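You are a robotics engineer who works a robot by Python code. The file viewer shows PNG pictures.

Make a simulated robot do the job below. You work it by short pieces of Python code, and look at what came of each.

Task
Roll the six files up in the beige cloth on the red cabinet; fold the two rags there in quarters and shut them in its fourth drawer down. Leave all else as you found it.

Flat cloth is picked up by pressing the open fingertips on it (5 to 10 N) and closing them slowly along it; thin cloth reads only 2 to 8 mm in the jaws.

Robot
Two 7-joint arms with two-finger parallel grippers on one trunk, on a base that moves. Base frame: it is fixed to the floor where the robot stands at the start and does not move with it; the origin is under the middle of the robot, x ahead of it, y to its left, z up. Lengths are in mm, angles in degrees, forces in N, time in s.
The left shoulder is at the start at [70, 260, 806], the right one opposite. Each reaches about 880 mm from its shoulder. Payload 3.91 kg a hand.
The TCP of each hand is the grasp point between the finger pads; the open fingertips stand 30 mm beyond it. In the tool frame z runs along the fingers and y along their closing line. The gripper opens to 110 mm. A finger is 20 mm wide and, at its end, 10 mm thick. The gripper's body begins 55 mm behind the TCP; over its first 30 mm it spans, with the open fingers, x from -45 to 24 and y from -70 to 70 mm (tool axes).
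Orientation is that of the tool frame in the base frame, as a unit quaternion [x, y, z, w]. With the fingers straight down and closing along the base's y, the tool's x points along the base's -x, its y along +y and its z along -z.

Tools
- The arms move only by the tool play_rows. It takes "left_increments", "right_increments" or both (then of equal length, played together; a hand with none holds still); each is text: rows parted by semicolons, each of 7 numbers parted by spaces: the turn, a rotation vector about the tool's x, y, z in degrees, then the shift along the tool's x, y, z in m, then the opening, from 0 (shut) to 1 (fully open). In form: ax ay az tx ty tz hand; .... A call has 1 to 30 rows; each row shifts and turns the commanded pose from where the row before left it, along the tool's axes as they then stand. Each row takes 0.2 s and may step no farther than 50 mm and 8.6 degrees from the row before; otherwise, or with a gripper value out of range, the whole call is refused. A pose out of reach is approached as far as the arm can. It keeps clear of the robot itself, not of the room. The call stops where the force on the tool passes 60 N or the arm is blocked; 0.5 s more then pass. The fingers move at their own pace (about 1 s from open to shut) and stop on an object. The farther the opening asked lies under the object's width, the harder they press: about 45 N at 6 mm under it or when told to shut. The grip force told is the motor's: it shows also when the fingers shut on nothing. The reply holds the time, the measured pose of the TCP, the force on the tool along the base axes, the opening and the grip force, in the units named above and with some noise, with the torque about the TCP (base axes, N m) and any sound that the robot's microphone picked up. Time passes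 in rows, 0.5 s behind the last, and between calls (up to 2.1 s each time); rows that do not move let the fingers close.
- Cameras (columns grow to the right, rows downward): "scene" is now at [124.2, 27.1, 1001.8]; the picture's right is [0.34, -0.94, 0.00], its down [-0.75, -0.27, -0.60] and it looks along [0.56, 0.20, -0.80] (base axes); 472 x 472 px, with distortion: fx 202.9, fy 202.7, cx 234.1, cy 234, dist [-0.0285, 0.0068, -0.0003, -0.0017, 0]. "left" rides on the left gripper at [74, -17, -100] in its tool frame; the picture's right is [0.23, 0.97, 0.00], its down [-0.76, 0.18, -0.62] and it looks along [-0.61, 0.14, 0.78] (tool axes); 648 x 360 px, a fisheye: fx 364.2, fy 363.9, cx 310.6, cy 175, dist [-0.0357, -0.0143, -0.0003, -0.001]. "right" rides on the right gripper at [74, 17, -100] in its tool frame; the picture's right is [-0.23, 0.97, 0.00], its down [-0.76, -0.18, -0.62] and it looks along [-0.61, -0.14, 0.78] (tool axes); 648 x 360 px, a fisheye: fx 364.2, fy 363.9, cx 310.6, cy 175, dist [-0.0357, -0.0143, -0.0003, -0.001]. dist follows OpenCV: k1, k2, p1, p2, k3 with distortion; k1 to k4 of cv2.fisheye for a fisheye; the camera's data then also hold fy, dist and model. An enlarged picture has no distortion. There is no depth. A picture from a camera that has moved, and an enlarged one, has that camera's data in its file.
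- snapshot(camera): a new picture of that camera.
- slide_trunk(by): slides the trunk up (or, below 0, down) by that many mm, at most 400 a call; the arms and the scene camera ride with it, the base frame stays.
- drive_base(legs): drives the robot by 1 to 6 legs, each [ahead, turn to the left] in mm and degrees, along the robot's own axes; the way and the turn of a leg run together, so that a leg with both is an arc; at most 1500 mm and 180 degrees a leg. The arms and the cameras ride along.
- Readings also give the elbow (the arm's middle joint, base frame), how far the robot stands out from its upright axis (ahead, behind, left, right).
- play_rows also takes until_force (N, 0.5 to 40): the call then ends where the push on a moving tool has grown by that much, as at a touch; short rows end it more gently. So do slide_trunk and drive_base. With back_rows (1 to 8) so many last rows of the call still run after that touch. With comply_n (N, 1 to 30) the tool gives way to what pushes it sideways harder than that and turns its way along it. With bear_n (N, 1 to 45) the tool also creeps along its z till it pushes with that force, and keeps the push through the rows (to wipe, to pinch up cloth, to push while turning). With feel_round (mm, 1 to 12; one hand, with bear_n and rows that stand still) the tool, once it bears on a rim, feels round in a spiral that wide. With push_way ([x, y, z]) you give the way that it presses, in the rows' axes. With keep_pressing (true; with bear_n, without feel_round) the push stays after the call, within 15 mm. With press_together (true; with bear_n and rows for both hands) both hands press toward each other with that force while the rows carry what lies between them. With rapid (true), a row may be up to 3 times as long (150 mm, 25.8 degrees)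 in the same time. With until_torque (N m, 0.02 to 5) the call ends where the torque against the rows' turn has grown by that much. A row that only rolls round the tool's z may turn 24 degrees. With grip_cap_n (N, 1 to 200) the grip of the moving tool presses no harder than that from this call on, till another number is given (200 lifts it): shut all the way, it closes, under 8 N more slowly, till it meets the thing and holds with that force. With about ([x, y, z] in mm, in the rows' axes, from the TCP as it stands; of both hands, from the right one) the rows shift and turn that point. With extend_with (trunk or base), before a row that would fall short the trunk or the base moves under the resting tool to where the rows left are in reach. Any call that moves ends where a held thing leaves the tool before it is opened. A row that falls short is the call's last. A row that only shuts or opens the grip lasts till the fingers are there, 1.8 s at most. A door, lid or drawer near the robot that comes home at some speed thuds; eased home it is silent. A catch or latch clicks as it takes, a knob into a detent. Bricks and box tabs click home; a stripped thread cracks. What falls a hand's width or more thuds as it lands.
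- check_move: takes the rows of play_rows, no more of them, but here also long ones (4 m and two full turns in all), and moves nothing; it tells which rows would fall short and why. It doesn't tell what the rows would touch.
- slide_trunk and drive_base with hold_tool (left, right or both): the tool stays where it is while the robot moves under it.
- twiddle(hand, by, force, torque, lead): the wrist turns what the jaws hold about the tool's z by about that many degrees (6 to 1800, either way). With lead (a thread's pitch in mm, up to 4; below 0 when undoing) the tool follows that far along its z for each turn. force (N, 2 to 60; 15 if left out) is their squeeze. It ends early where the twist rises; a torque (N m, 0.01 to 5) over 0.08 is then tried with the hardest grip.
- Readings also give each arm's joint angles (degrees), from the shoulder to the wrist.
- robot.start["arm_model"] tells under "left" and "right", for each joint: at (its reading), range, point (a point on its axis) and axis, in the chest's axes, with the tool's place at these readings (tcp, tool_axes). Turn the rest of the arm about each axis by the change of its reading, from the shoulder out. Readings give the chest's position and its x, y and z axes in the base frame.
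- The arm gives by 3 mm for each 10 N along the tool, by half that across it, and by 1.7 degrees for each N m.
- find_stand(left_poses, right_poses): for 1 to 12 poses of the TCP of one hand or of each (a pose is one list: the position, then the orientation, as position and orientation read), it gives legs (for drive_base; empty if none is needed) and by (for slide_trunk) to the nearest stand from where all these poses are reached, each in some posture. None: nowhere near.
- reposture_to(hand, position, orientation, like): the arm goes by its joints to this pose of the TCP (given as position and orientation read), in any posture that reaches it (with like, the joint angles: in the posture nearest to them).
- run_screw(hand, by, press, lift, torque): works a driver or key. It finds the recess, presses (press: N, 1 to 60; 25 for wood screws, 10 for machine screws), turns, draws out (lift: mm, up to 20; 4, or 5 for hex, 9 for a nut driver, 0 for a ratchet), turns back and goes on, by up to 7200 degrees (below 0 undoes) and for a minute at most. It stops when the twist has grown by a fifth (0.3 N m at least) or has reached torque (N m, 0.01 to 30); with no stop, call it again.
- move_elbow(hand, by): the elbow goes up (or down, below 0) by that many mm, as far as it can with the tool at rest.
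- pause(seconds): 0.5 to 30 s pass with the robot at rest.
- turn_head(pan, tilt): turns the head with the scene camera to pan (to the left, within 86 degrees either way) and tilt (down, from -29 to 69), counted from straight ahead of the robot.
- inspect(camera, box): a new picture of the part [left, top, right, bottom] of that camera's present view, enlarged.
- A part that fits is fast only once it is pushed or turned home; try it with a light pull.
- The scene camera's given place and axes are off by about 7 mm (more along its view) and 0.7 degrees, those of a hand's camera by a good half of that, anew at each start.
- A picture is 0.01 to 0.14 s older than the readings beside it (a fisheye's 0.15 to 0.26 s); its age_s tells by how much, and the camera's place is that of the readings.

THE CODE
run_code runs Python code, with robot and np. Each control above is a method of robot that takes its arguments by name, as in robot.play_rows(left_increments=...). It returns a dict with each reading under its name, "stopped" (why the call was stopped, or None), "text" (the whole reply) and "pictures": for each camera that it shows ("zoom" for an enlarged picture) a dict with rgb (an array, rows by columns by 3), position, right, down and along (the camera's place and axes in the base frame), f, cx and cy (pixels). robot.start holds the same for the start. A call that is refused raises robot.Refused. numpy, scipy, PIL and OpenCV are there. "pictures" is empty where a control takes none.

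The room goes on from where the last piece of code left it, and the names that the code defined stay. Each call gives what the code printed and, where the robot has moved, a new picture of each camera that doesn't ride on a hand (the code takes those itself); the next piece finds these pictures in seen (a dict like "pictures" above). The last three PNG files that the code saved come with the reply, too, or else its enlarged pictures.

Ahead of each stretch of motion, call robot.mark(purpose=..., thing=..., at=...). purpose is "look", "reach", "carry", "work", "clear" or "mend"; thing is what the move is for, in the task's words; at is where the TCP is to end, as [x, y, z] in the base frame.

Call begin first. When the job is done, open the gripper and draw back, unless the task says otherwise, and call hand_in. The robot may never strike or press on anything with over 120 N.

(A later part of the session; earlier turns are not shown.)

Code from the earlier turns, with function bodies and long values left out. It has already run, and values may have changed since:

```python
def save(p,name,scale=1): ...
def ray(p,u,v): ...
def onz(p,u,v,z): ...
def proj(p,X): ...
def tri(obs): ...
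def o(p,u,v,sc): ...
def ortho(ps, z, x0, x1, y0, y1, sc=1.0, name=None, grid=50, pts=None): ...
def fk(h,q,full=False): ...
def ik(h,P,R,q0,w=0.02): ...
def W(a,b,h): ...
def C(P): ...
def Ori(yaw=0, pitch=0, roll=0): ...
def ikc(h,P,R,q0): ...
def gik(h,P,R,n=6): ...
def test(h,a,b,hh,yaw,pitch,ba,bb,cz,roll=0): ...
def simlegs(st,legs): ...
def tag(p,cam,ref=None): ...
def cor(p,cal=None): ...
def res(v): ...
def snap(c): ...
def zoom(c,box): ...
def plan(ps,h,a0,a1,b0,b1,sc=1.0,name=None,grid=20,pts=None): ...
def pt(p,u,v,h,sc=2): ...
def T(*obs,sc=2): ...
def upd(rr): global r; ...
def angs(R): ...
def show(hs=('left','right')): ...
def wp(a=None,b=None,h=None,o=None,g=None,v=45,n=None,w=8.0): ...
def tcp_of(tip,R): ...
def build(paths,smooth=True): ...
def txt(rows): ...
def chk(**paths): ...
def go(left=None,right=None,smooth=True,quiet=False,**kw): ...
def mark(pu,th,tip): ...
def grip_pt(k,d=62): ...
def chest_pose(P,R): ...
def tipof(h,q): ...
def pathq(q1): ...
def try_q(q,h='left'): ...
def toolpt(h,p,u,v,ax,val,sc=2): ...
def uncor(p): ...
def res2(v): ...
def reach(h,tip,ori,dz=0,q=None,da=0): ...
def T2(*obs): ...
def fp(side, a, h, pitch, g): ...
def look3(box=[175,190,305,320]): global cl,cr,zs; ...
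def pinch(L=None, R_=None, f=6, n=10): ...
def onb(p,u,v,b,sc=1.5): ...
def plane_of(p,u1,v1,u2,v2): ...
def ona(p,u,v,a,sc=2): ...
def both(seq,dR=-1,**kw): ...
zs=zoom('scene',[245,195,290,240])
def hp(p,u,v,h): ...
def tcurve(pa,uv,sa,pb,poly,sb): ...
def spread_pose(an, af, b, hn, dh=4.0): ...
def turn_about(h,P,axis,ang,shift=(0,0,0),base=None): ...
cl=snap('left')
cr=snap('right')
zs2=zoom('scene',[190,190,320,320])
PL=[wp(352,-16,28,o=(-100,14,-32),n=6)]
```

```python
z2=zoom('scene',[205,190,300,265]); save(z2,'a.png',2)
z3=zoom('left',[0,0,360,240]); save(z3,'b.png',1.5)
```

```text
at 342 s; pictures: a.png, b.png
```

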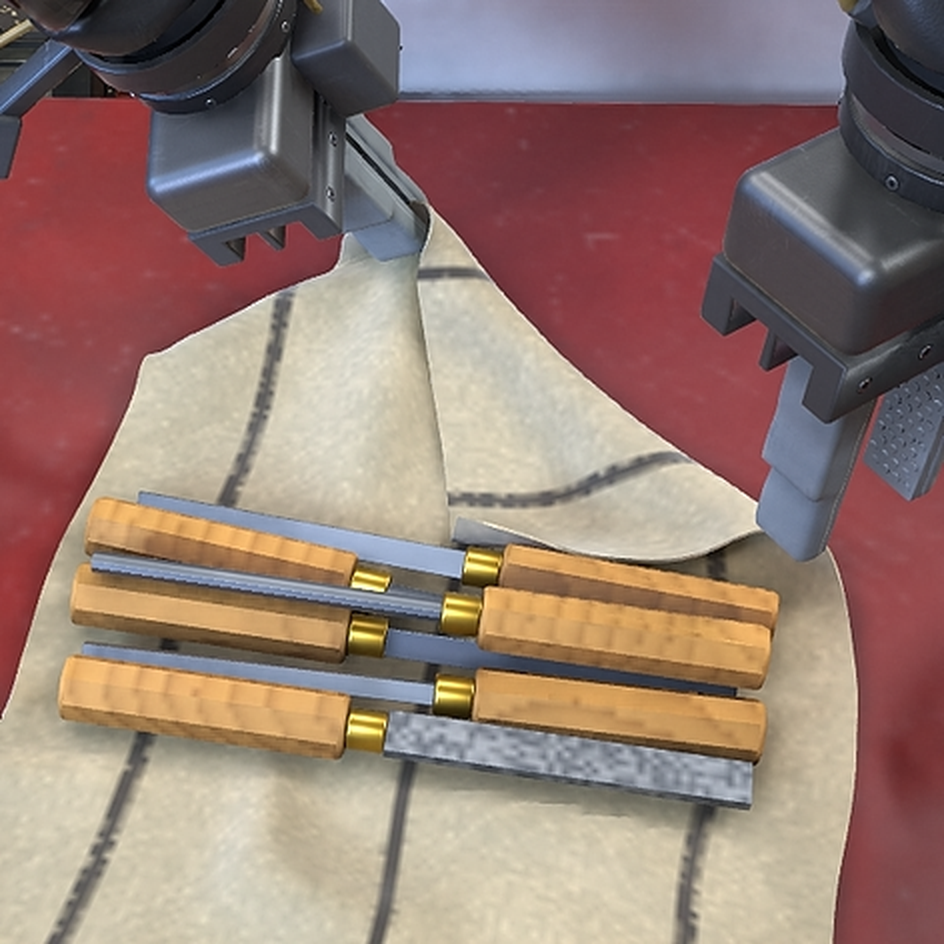

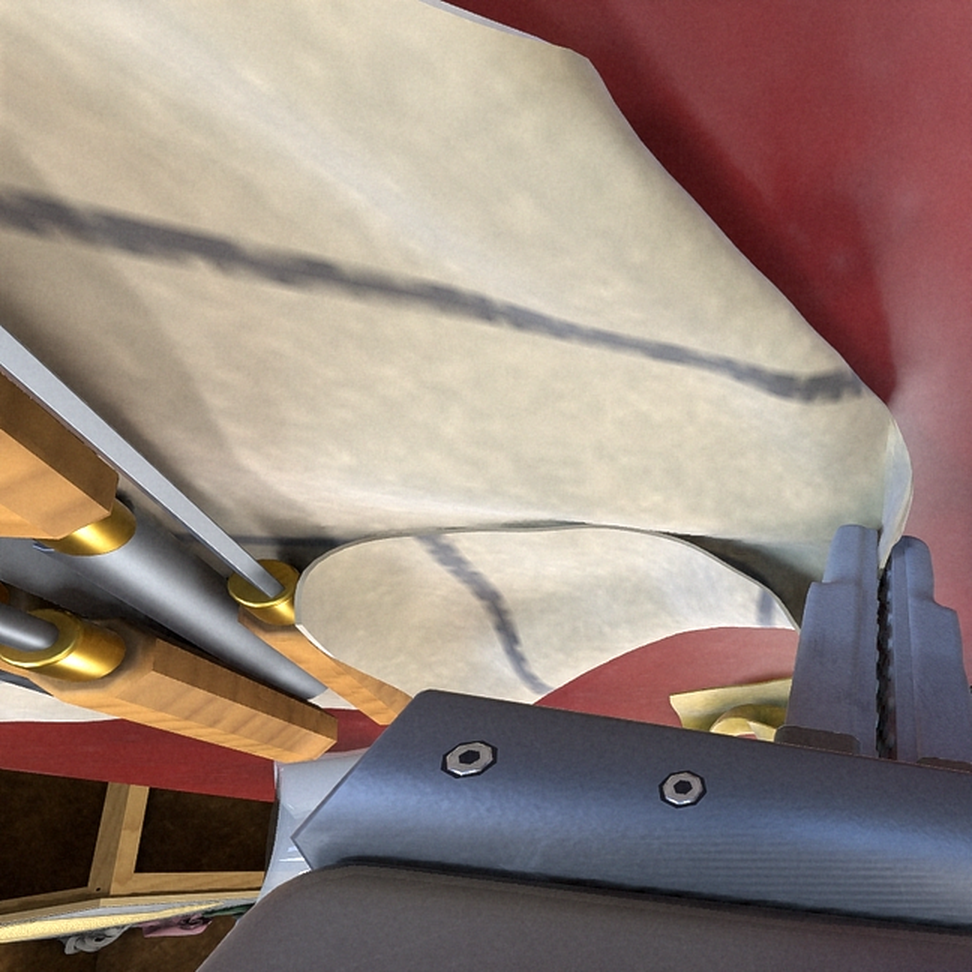

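```python
print('corner',T2((z3,297,615,1.5),(z2,457,520,2)))
print('stripe@edge',T2((z3,428,535,1.5),(z2,449,498,2)))
print('mid stripe@edge',T2((z3,765,592,1.5),(z2,419,275,2)))
print('sixth ferrule',T2((z3,262,582,1.5),(z2,465,563,2)))
poly=[(297,615),(305,640),(340,665),(390,685),(410,695)]
for uv in [(490,528),(530,540),(580,551)]: print('side',uv,tcurve(z2,uv,2,z3,poly,1.5))
poly=[(297,615),(302,575),(330,550),(380,536),(428,532),(520,527),(600,524),(690,545),(765,590)]
for uv in [(452,540),(445,450),(437,400),(428,340)]: print('edge',uv,tcurve(z2,uv,2,z3,poly,1.5))
z4=zoom('scene',[240,228,280,262]); save(z4,'a.png',2)
```

```text
corner ([218.1, -29.4, 20.5], [1.4, 1.4])
stripe@edge ([244.3, -29.2, 1.5], [1.3, 1.3])
mid stripe@edge ([324.8, -19.1, 30.1], [1.3, 1.3])
sixth ferrule ([208.5, -32.3, 9.9], [1.1, 1.1])
side (490, 528) ([214.1, -39.0, 19.8], np.float64(0.0))
side (530, 540) ([209.3, -51.6, 20.0], np.float64(0.0))
side (580, 551) ([205.7, -67.5, 19.1], np.float64(0.1))
edge (452, 540) ([223.4, -29.3, 4.0], np.float64(1.3))
edge (445, 450) ([264.1, -27.7, 2.8], np.float64(0.1))
edge (437, 400) ([286.4, -25.6, 4.6], np.float64(0.1))
edge (428, 340) ([306.7, -22.4, 13.9], np.float64(0.0))
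at 342 s; pictures: a.png
```

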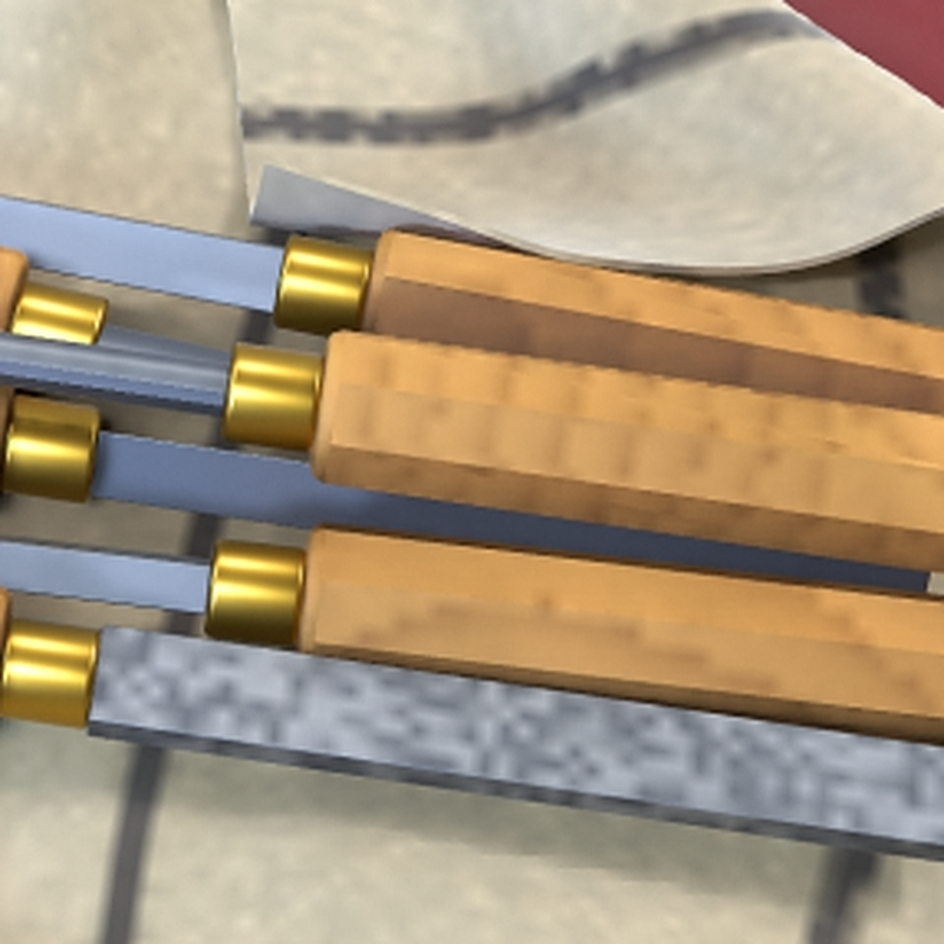

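```python
PL=[wp(331,-14,70,o=(-100,10,-40),n=5),wp(n=1)];PR=[wp(225,-85,78,o=(185,0,8),g=40),wp(250,-44,52,o=(178,0,8),v=25)]
chk(left=PL,right=PR)
mark('reach','beige cloth',(250,-44,52))
rr=go(left=PL,right=PR)
look3([190,170,310,290])
```

```text
{'left': 8, 'right': 8}
every row is in reach
left tip [330.9 -14.6  69.7] ypr [-100.2    9.6  -39.9] open 1.8 grip 45.2 F [ 0.3 -0.1 -0.2] q [ 87  10 -90  63 -51  13  49]
right tip [249.2 -44.2  51.7] ypr [178.1  -0.5   8. ] open 40.2 grip 0.1 F [-0.9  0.3  0. ] q [ 106    9 -118   79  -60   23  -15]
t 344.6 stopped None ["left joints allow a turn about the tool's z of: [260.0, -150.0]", "right joints allow a turn about the tool's z of: [190.0, -170.0]"]
at 345 s; pictures: scene, a.png, b.png
```

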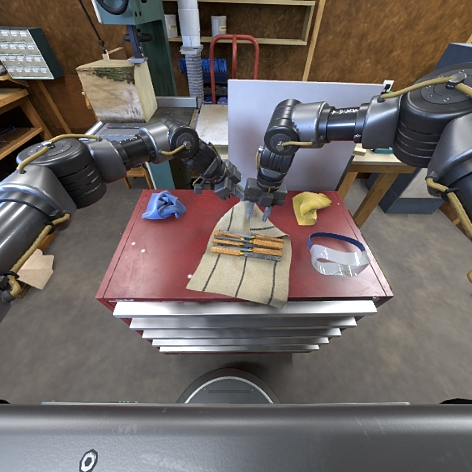

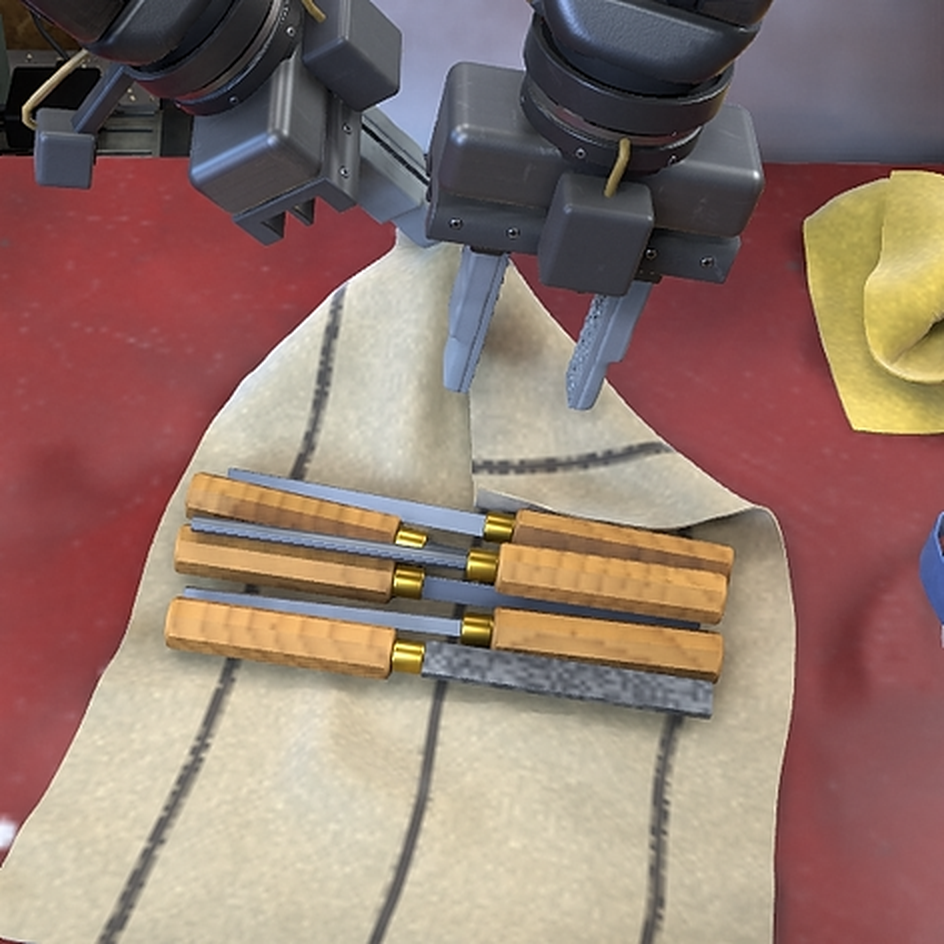

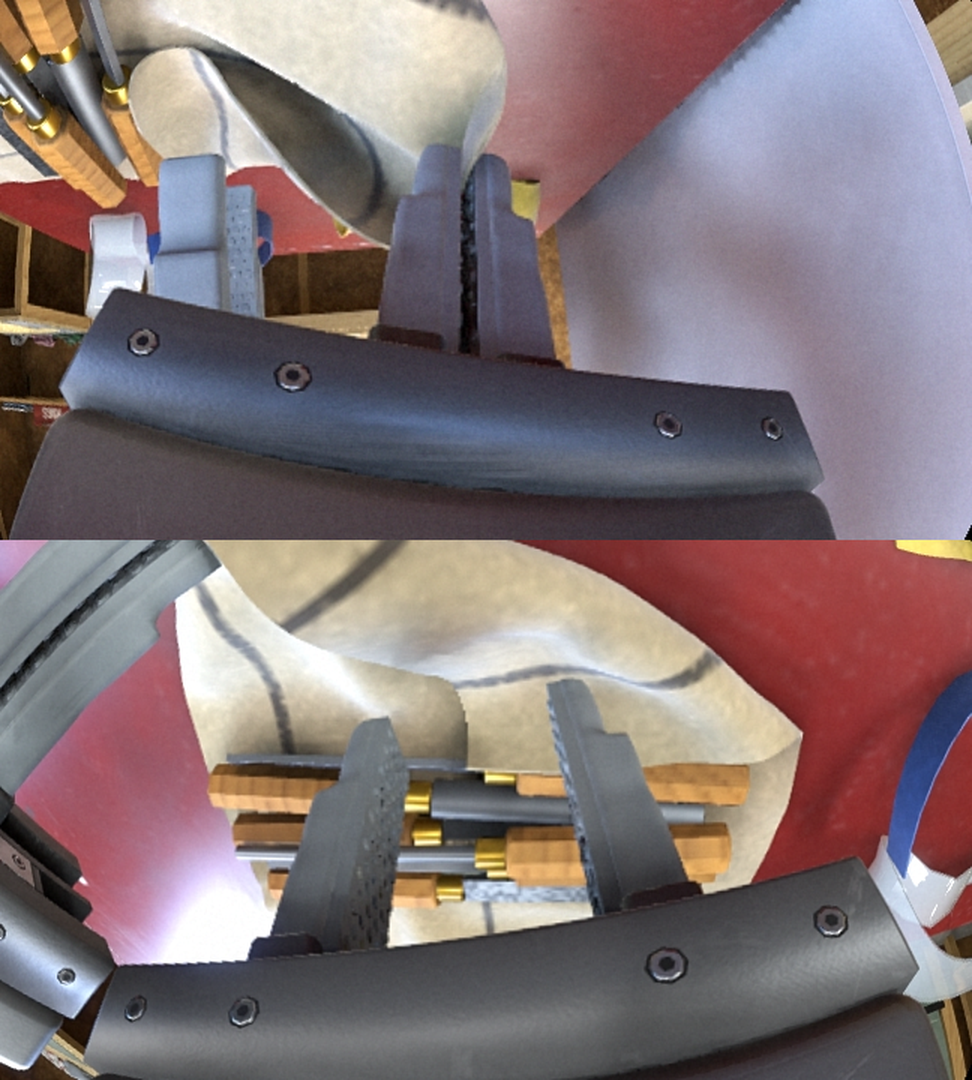

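```python
print('stripe',T2((cl,193,50,1.5),(zs,473,467,2)),T2((cl,193,50,1.5),(cr,456,143,1.5)))
polyR=[(467,215),(466,175),(456,143),(430,132),(380,122),(330,110),(285,90),(250,65),(215,25)]
for uv in [(140,62),(165,49),(210,65),(230,95),(255,130),(280,165),(310,197),(340,220)]:
    print(uv,tcurve(cl,uv,1.5,cr,polyR,1.5))
print('corner',T2((cl,130,92,1.5),(zs,478,489,2)))
for uv in [(330,113),(370,150),(380,200)]: print('base mid stripe', uv, tcurve(cl,uv,1.5,cr,[(285,90),(330,55),(400,5)],1.5))
```

```text
stripe ([242.7, -28.4, 6.5], [0.8, 0.8]) ([242.3, -29.9, 6.5], [0.5, 0.5])
(140, 62) ([221.3, -28.3, 8.6], np.float64(0.1))
(165, 49) ([231.0, -29.0, 4.2], np.float64(0.1))
(210, 65) ([251.9, -26.2, 16.6], np.float64(0.0))
(230, 95) ([261.1, -25.3, 30.5], np.float64(0.0))
(255, 130) ([271.3, -23.3, 45.5], np.float64(0.0))
(280, 165) ([279.8, -23.0, 58.3], np.float64(0.1))
(310, 197) ([289.4, -21.0, 69.9], np.float64(0.0))
(340, 220) ([298.2, -19.4, 77.9], np.float64(0.0))
corner ([218.5, -28.6, 20.2], [0.9, 0.9])
base mid stripe (330, 113) ([295.2, -24.6, 41.0], np.float64(0.0))
base mid stripe (370, 150) ([304.3, -39.8, 48.7], np.float64(3.2))
base mid stripe (380, 200) ([307.0, -45.0, 64.9], np.float64(3.1))
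at 345 s; pictures: none, as the robot has not moved
```

```python
go(right=[wp(256,-39,34,o=(178,0,6),g=42,n=2),wp(256,-39,15,n=2)],quiet=True)
rr=go(right=[wp(256,-44,14,g=0,n=8),wp(n=2)],smooth=False)
look3([190,170,310,290])
```

```text
right tip [255.5 -44.1  14.5] ypr [177.7   0.5   6.3] open 2.0 grip 45.3 F [-0.4  0.6  0. ] q [ 104    7 -121   77  -57   21  -14]
t 349.8 stopped None ["right joints allow a turn about the tool's z of: [200.0, -170.0]"]
at 350 s; pictures: scene, a.png, b.png
```

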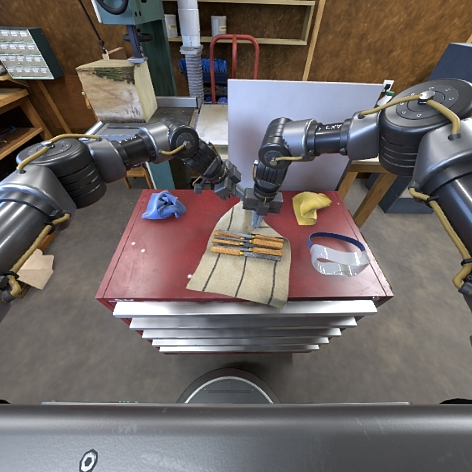

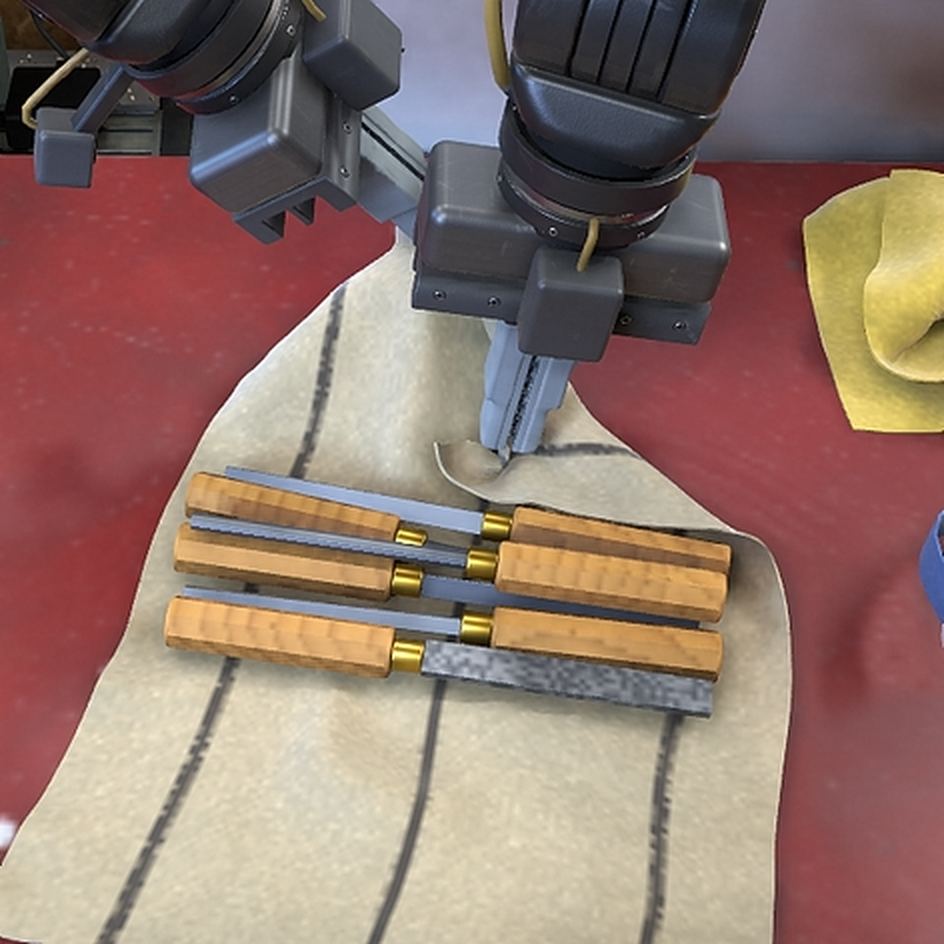

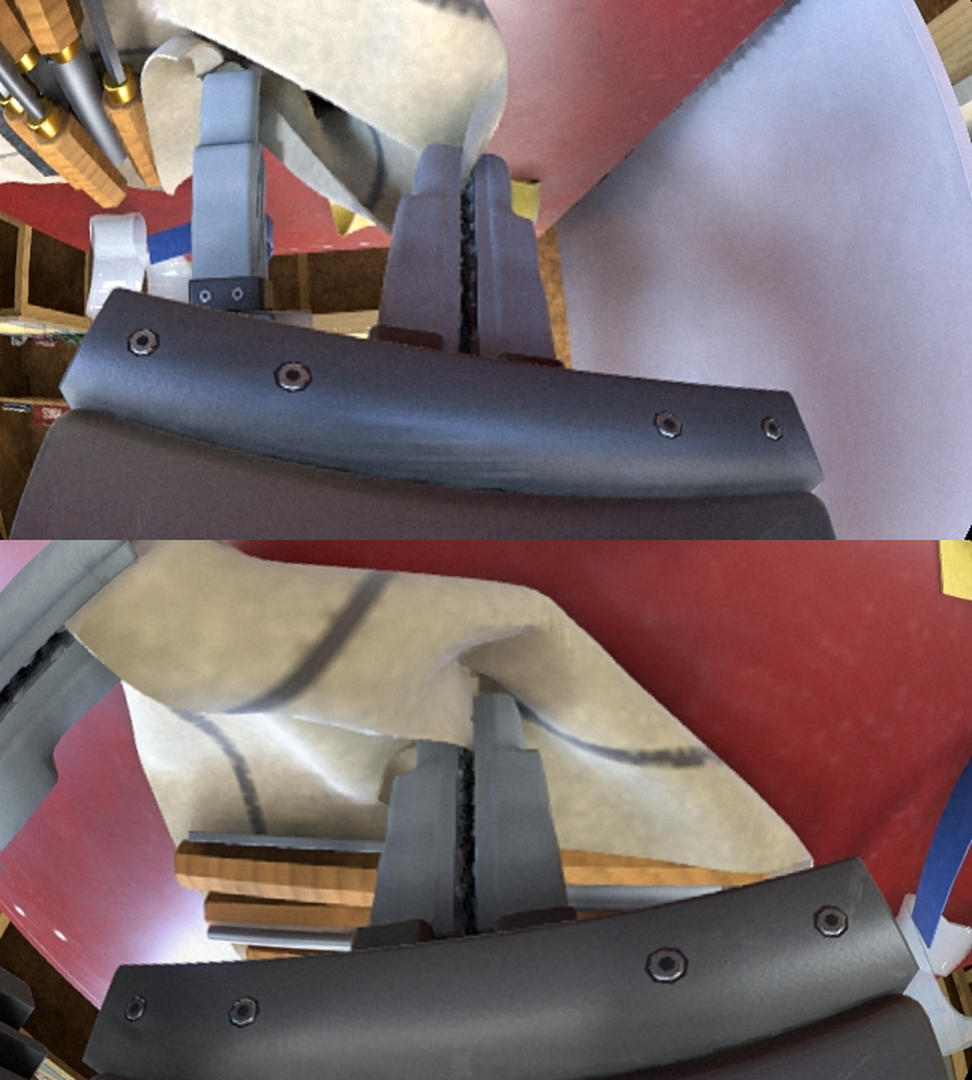

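```python
PL=[wp(n=1),wp(330,-10,72,n=1)];PR=[wp(272,-72,58,o=(205,5,8),n=4),wp(312,-118,72,o=(250,12,12),n=6)]
chk(left=PL,right=PR)
mark('work','beige cloth',(312,-118,72))
rr=go(left=PL,right=PR)
look3([180,160,330,310])
```

```text
{'left': 10, 'right': 10}
every row is in reach
left tip [329.6 -12.2  72.8] ypr [-100.3    9.4  -40.1] open 1.8 grip 45.4 F [ 0.  -5.2  0.1] q [ 88  11 -89  64 -51  13  49]
right tip [ 313.2 -115.5   71.7] ypr [-109.5   11.6   12.1] open 2.0 grip 44.9 F [-0.9  5.8 -1.2] q [ 111   18 -126   82  -47   18  -90]
t 352.3 stopped None ["left joints allow a turn about the tool's z of: [260.0, -150.0]", "right joints allow a turn about the tool's z of: [280.0, -90.0]"]
at 352 s; pictures: scene, a.png, b.png
```

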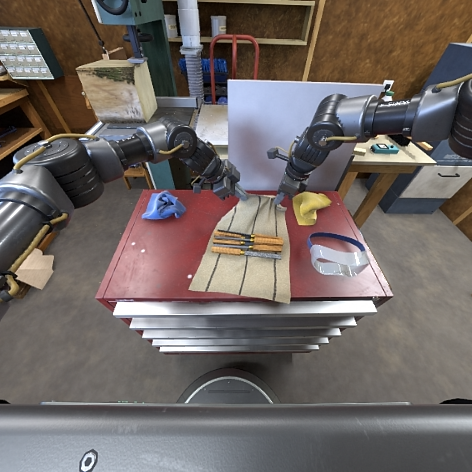

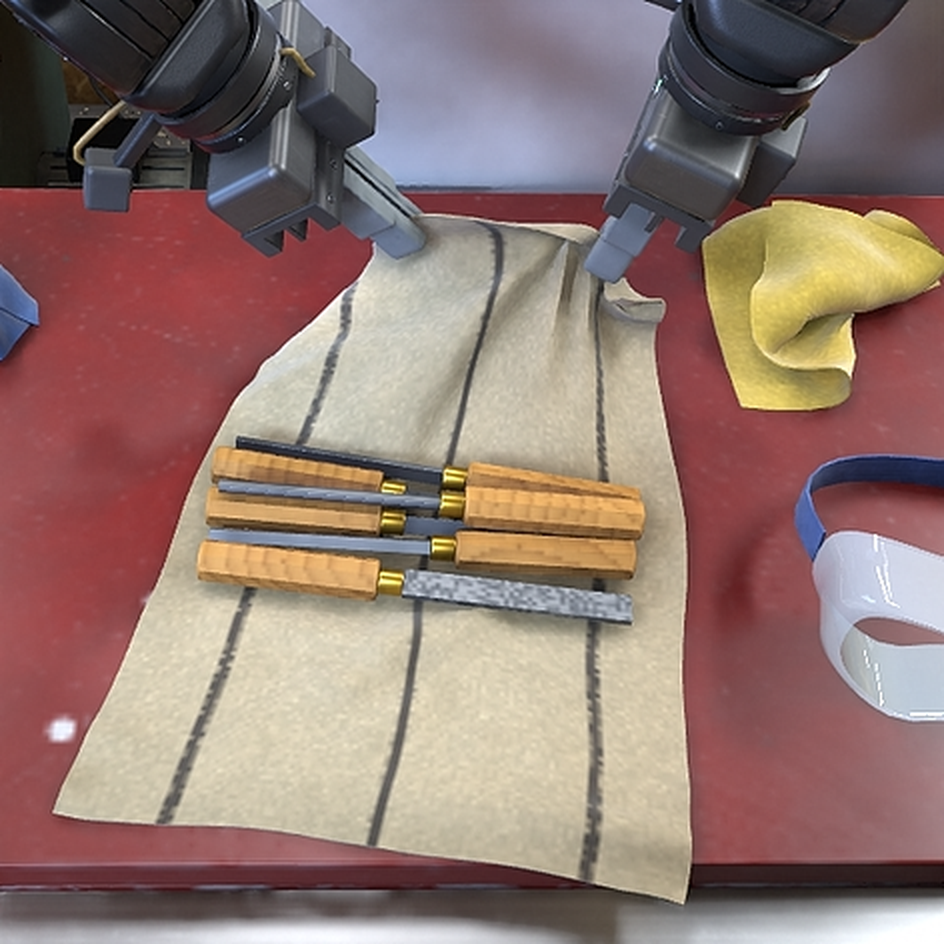

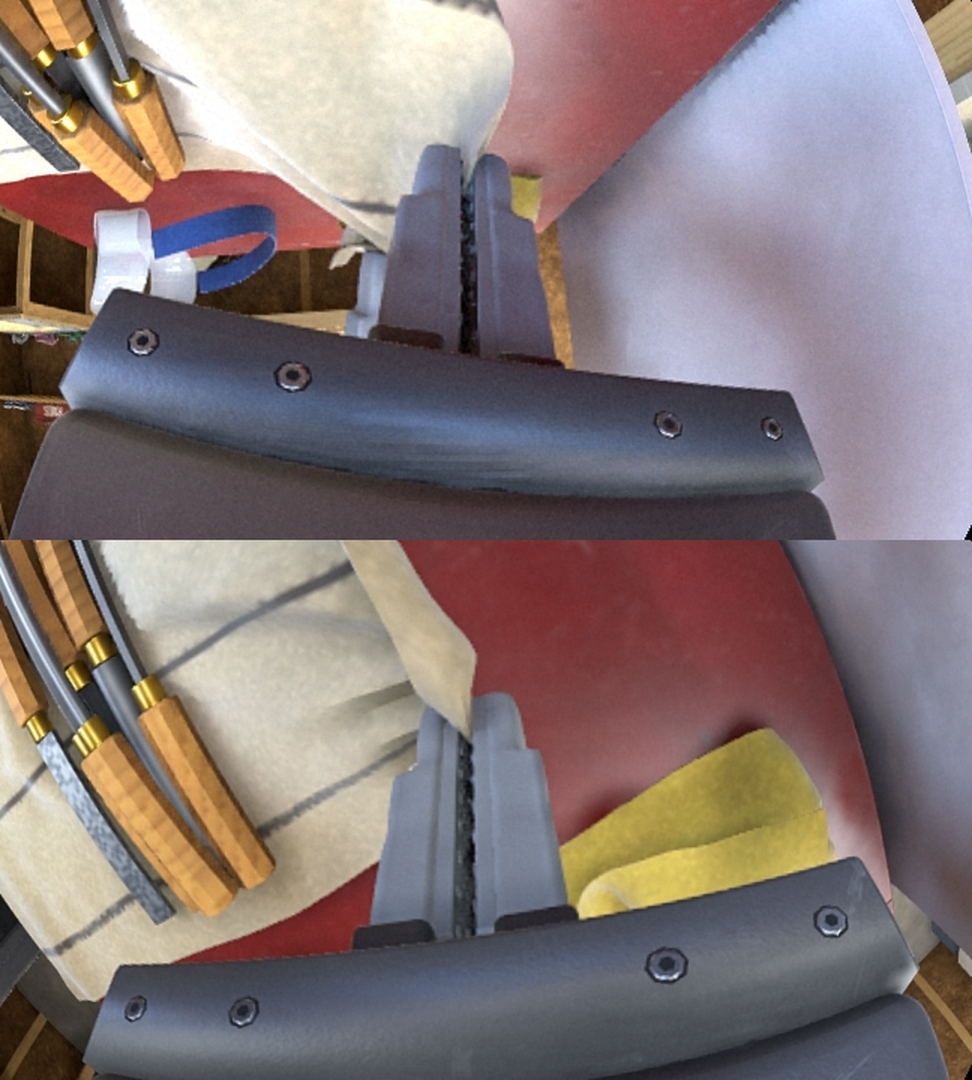

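```python
PL=[wp(282,0,116,o=(-100,5,-26),n=6),wp(276,4,92,n=3)];PR=[wp(270,-98,108,o=(255,5,15),n=6),wp(266,-95,90,n=3)]
chk(left=PL,right=PR)
mark('work','beige cloth',(276,4,92))
rr=go(left=PL,right=PR)
look3([170,160,320,310])
```

```text
{'left': 9, 'right': 9}
every row is in reach
left tip [276.    5.6  91.6] ypr [-99.7   5.4 -26. ] open 1.8 grip 45.1 F [ 0.3 -1.1 -0.2] q [ 95   9 -91  72 -65  11  57]
right tip [265.9 -96.3  90. ] ypr [-105.4    5.3   14.9] open 2.0 grip 44.4 F [-0.4  1.2 -0.1] q [ 113   20 -124   89  -48   22  -90]
t 354.6 stopped None ["left joints allow a turn about the tool's z of: [260.0, -120.0]", "right joints allow a turn about the tool's z of: [270.0, -90.0]"]
at 355 s; pictures: scene, a.png, b.png
```

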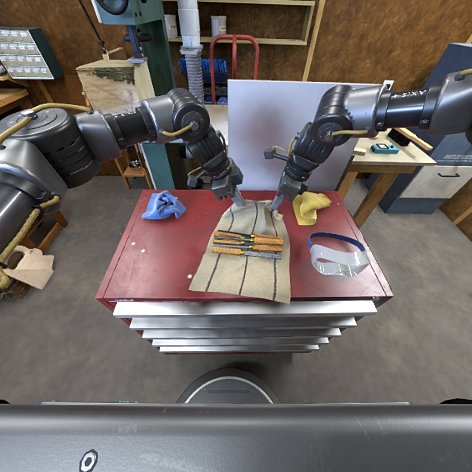

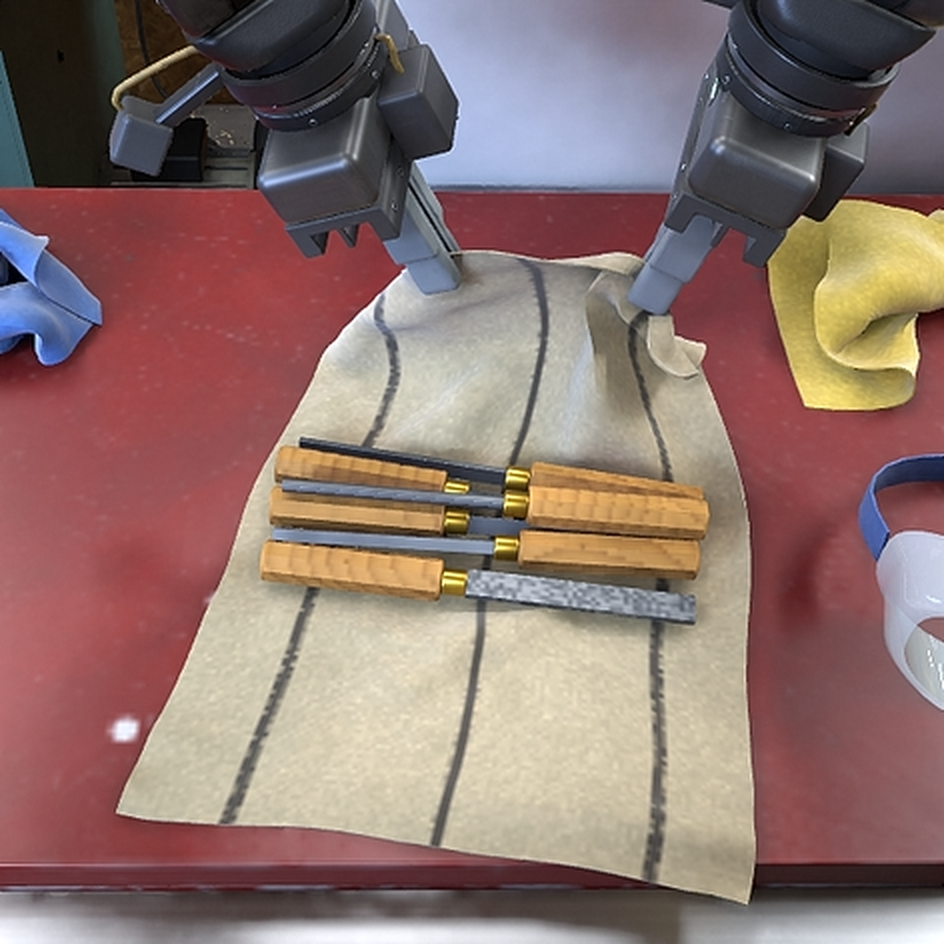

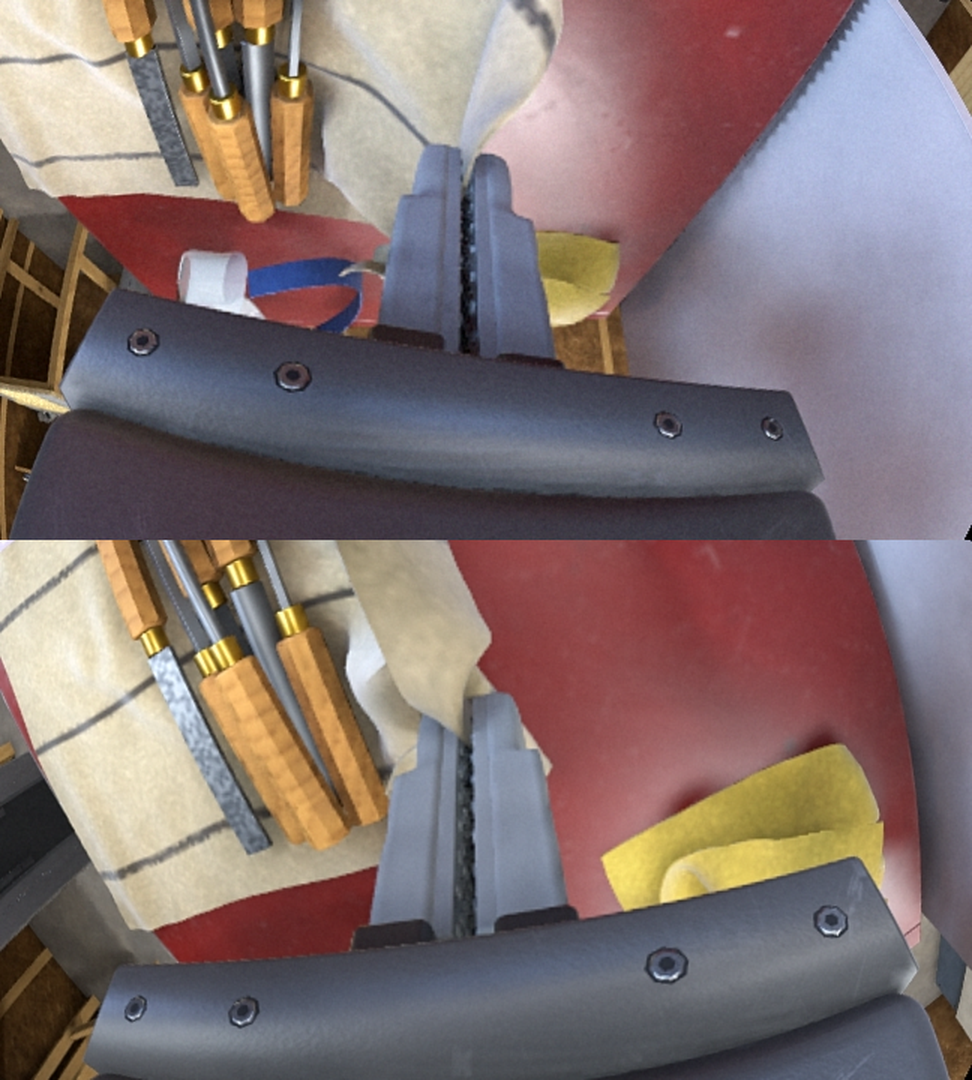

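```python
PL=[wp(256,-10,66,o=(-100,8,-22),n=3),wp(226,-30,52,o=(-100,12,-20),n=3)];PR=[wp(250,-108,72,o=(255,5,16),n=3),wp(226,-128,62,o=(255,8,16),n=3)]
rr=go(left=PL,right=PR)
look3([170,160,320,310])
```

```text
left tip [226.1 -30.1  51.8] ypr [-100.3   11.8  -19.7] open 1.8 grip 45.2 F [ 0.4 -1.   0.2] q [ 92   5 -92  85 -67  -6  71]
right tip [ 225.9 -128.1   61.9] ypr [-105.     7.5   16. ] open 2.0 grip 45.4 F [-0.3  1.2 -0.4] q [ 112   28 -124  102  -46   12  -88]
t 356.6 stopped None ["left joints allow a turn about the tool's z of: [270.0, -100.0]", "right joints allow a turn about the tool's z of: [270.0, -90.0]"]
at 357 s; pictures: scene, a.png, b.png
```

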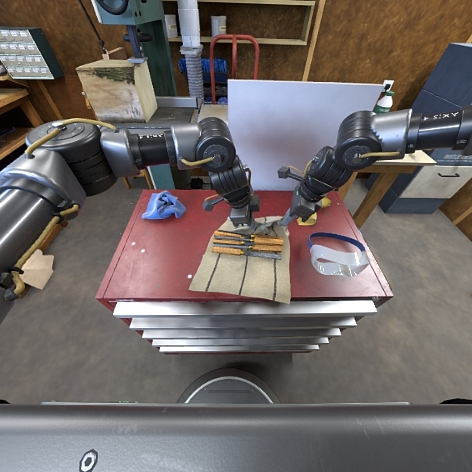

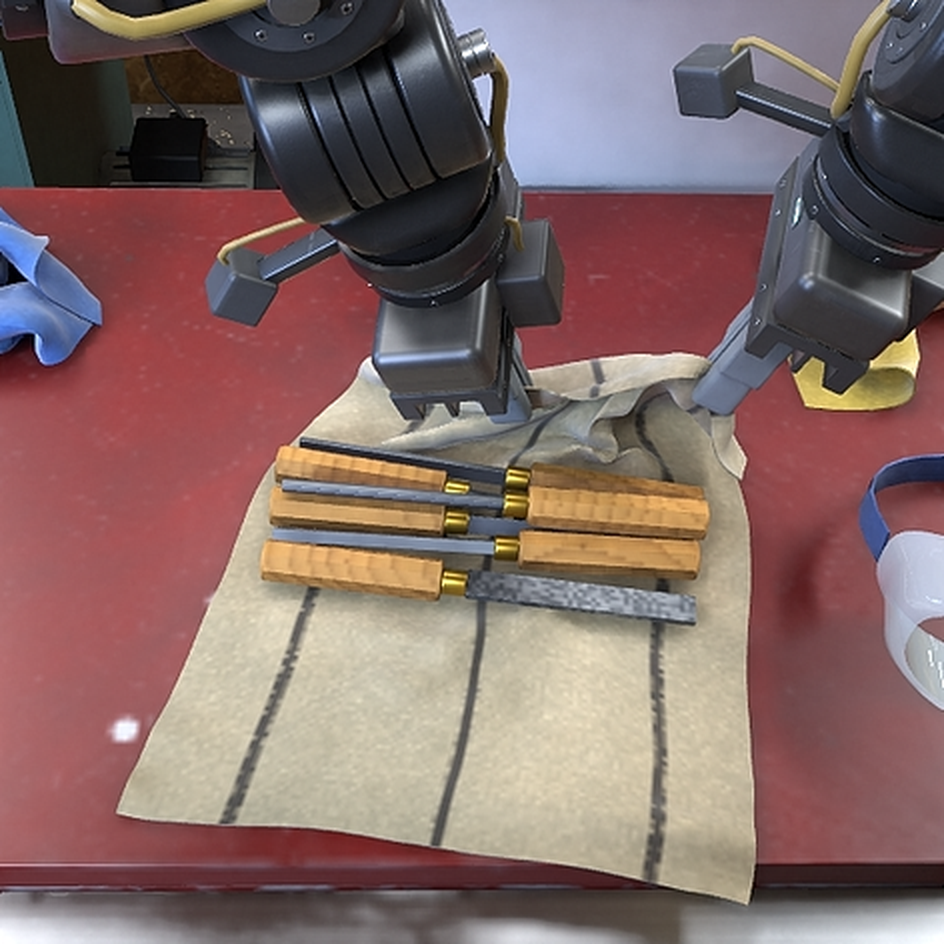

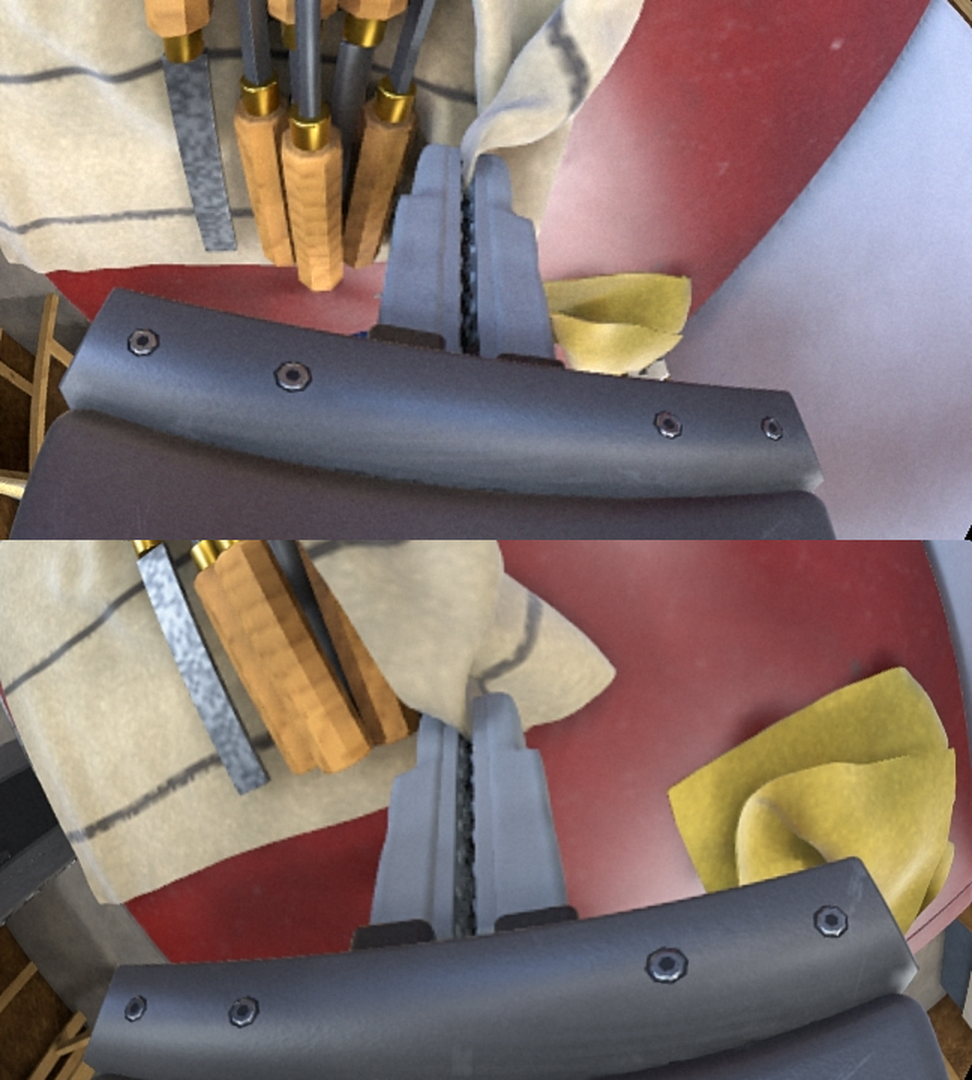

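```python
mark('reach','beige cloth',(262,75,85))
rr=go(left=[wp(228,-30,52,g=18,n=2),wp(232,-10,88,n=2),wp(258,78,88,o=(-110,0,0),g=44)])
look3([170,160,320,310])
z2=zoom('scene',[200,195,275,260]); save(z2,'c.png',2)
```

```text
left tip [257.4  78.9  87.7] ypr [-109.7   -0.    -0. ] open 44.0 grip 0.0 F [-0.  -0.1  0.1] q [ 109   -3 -118   66  -71   28   49]
t 359.2 stopped None ["left joints allow a turn about the tool's z of: [240.0, -130.0]"]
at 360 s; pictures: scene, a.png, b.png, c.png
```

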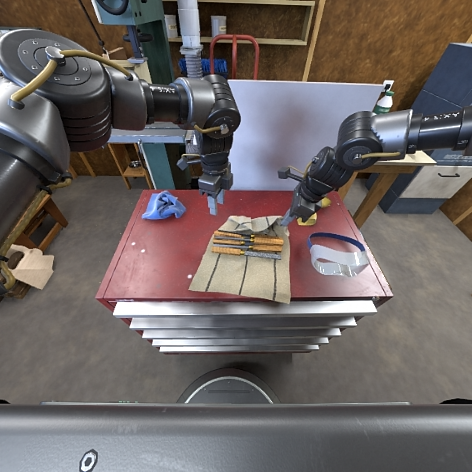

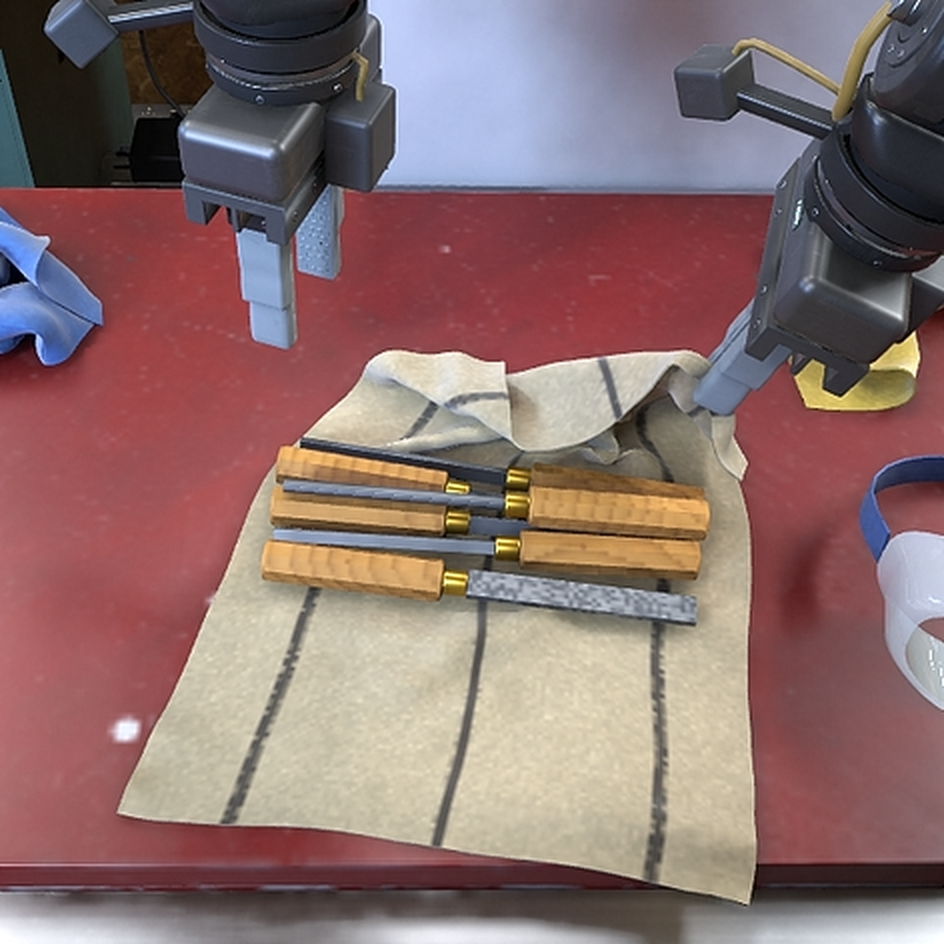

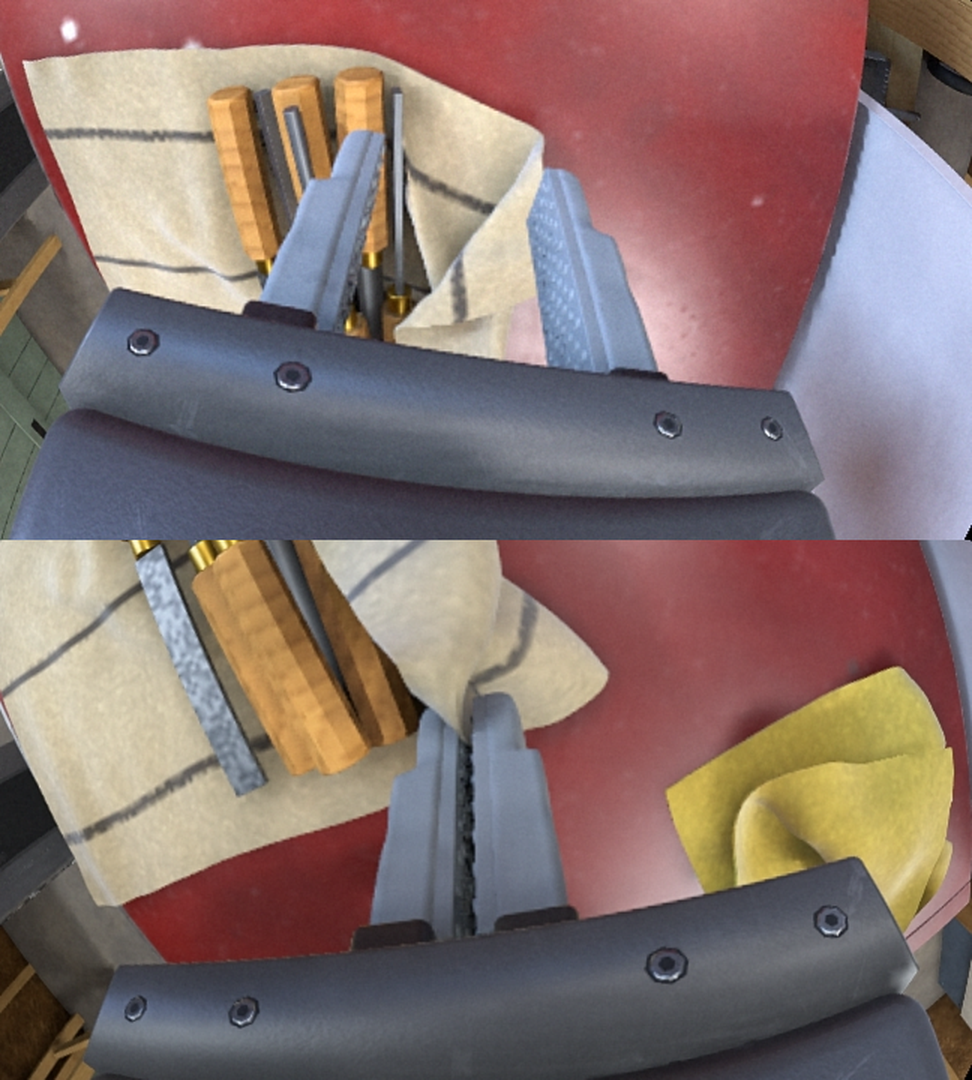

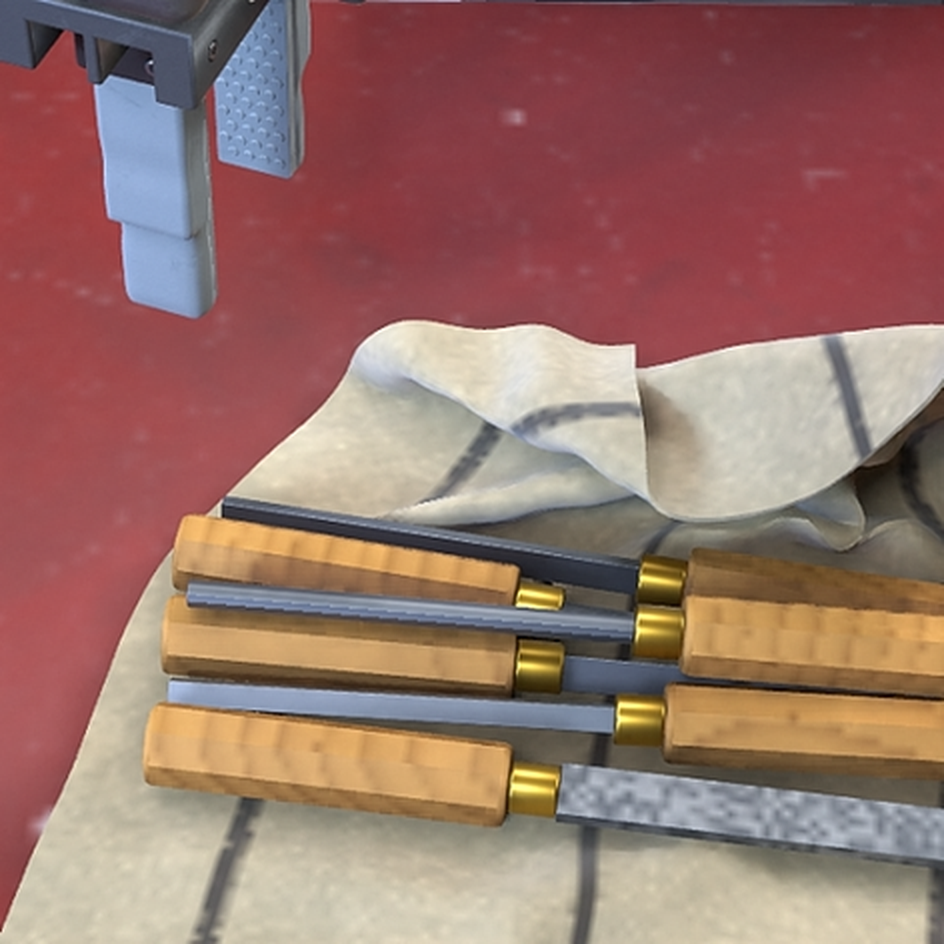

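```python
z3=zoom('left',[230,60,400,250]); save(z3,'a.png',1.5)
for nm,p1,p2 in [('corner',(503,317),(633,346)),('stripe@edge',(461,322),(640,410)),('stripe@ridge',(461,256),(510,428)),('twist',(397,329),(660,510)),('left bend',(540,135),(365,345))]:
    print(nm,T2((cl,*p1,1.5),(z2,*p2,2)))
poly=[(503,317),(508,290),(515,255),(528,215),(540,175),(543,140)]
for uv in [(590,342),(540,325),(480,329),(420,321)]: print('side',uv,tcurve(z2,uv,2,cl,poly,1.5))
```

```text
corner ([266.3, -26.1, 36.9], [1.4, 1.4])
stripe@edge ([245.5, -27.7, 35.2], [0.5, 0.5])
stripe@ridge ([249.0, 4.8, 24.7], [0.3, 0.3])
twist ([213.2, -31.5, 33.0], [0.6, 0.6])
left bend ([291.4, 48.2, 7.4], [4.8, 4.8])
side (590, 342) ([267.1, -15.5, 38.7], np.float64(0.0))
side (540, 325) ([269.3, -2.2, 42.2], np.float64(0.1))
side (480, 329) ([274.3, 13.3, 35.4], np.float64(0.1))
side (420, 321) ([280.5, 29.3, 31.9], np.float64(0.0))
at 360 s; pictures: a.png
```

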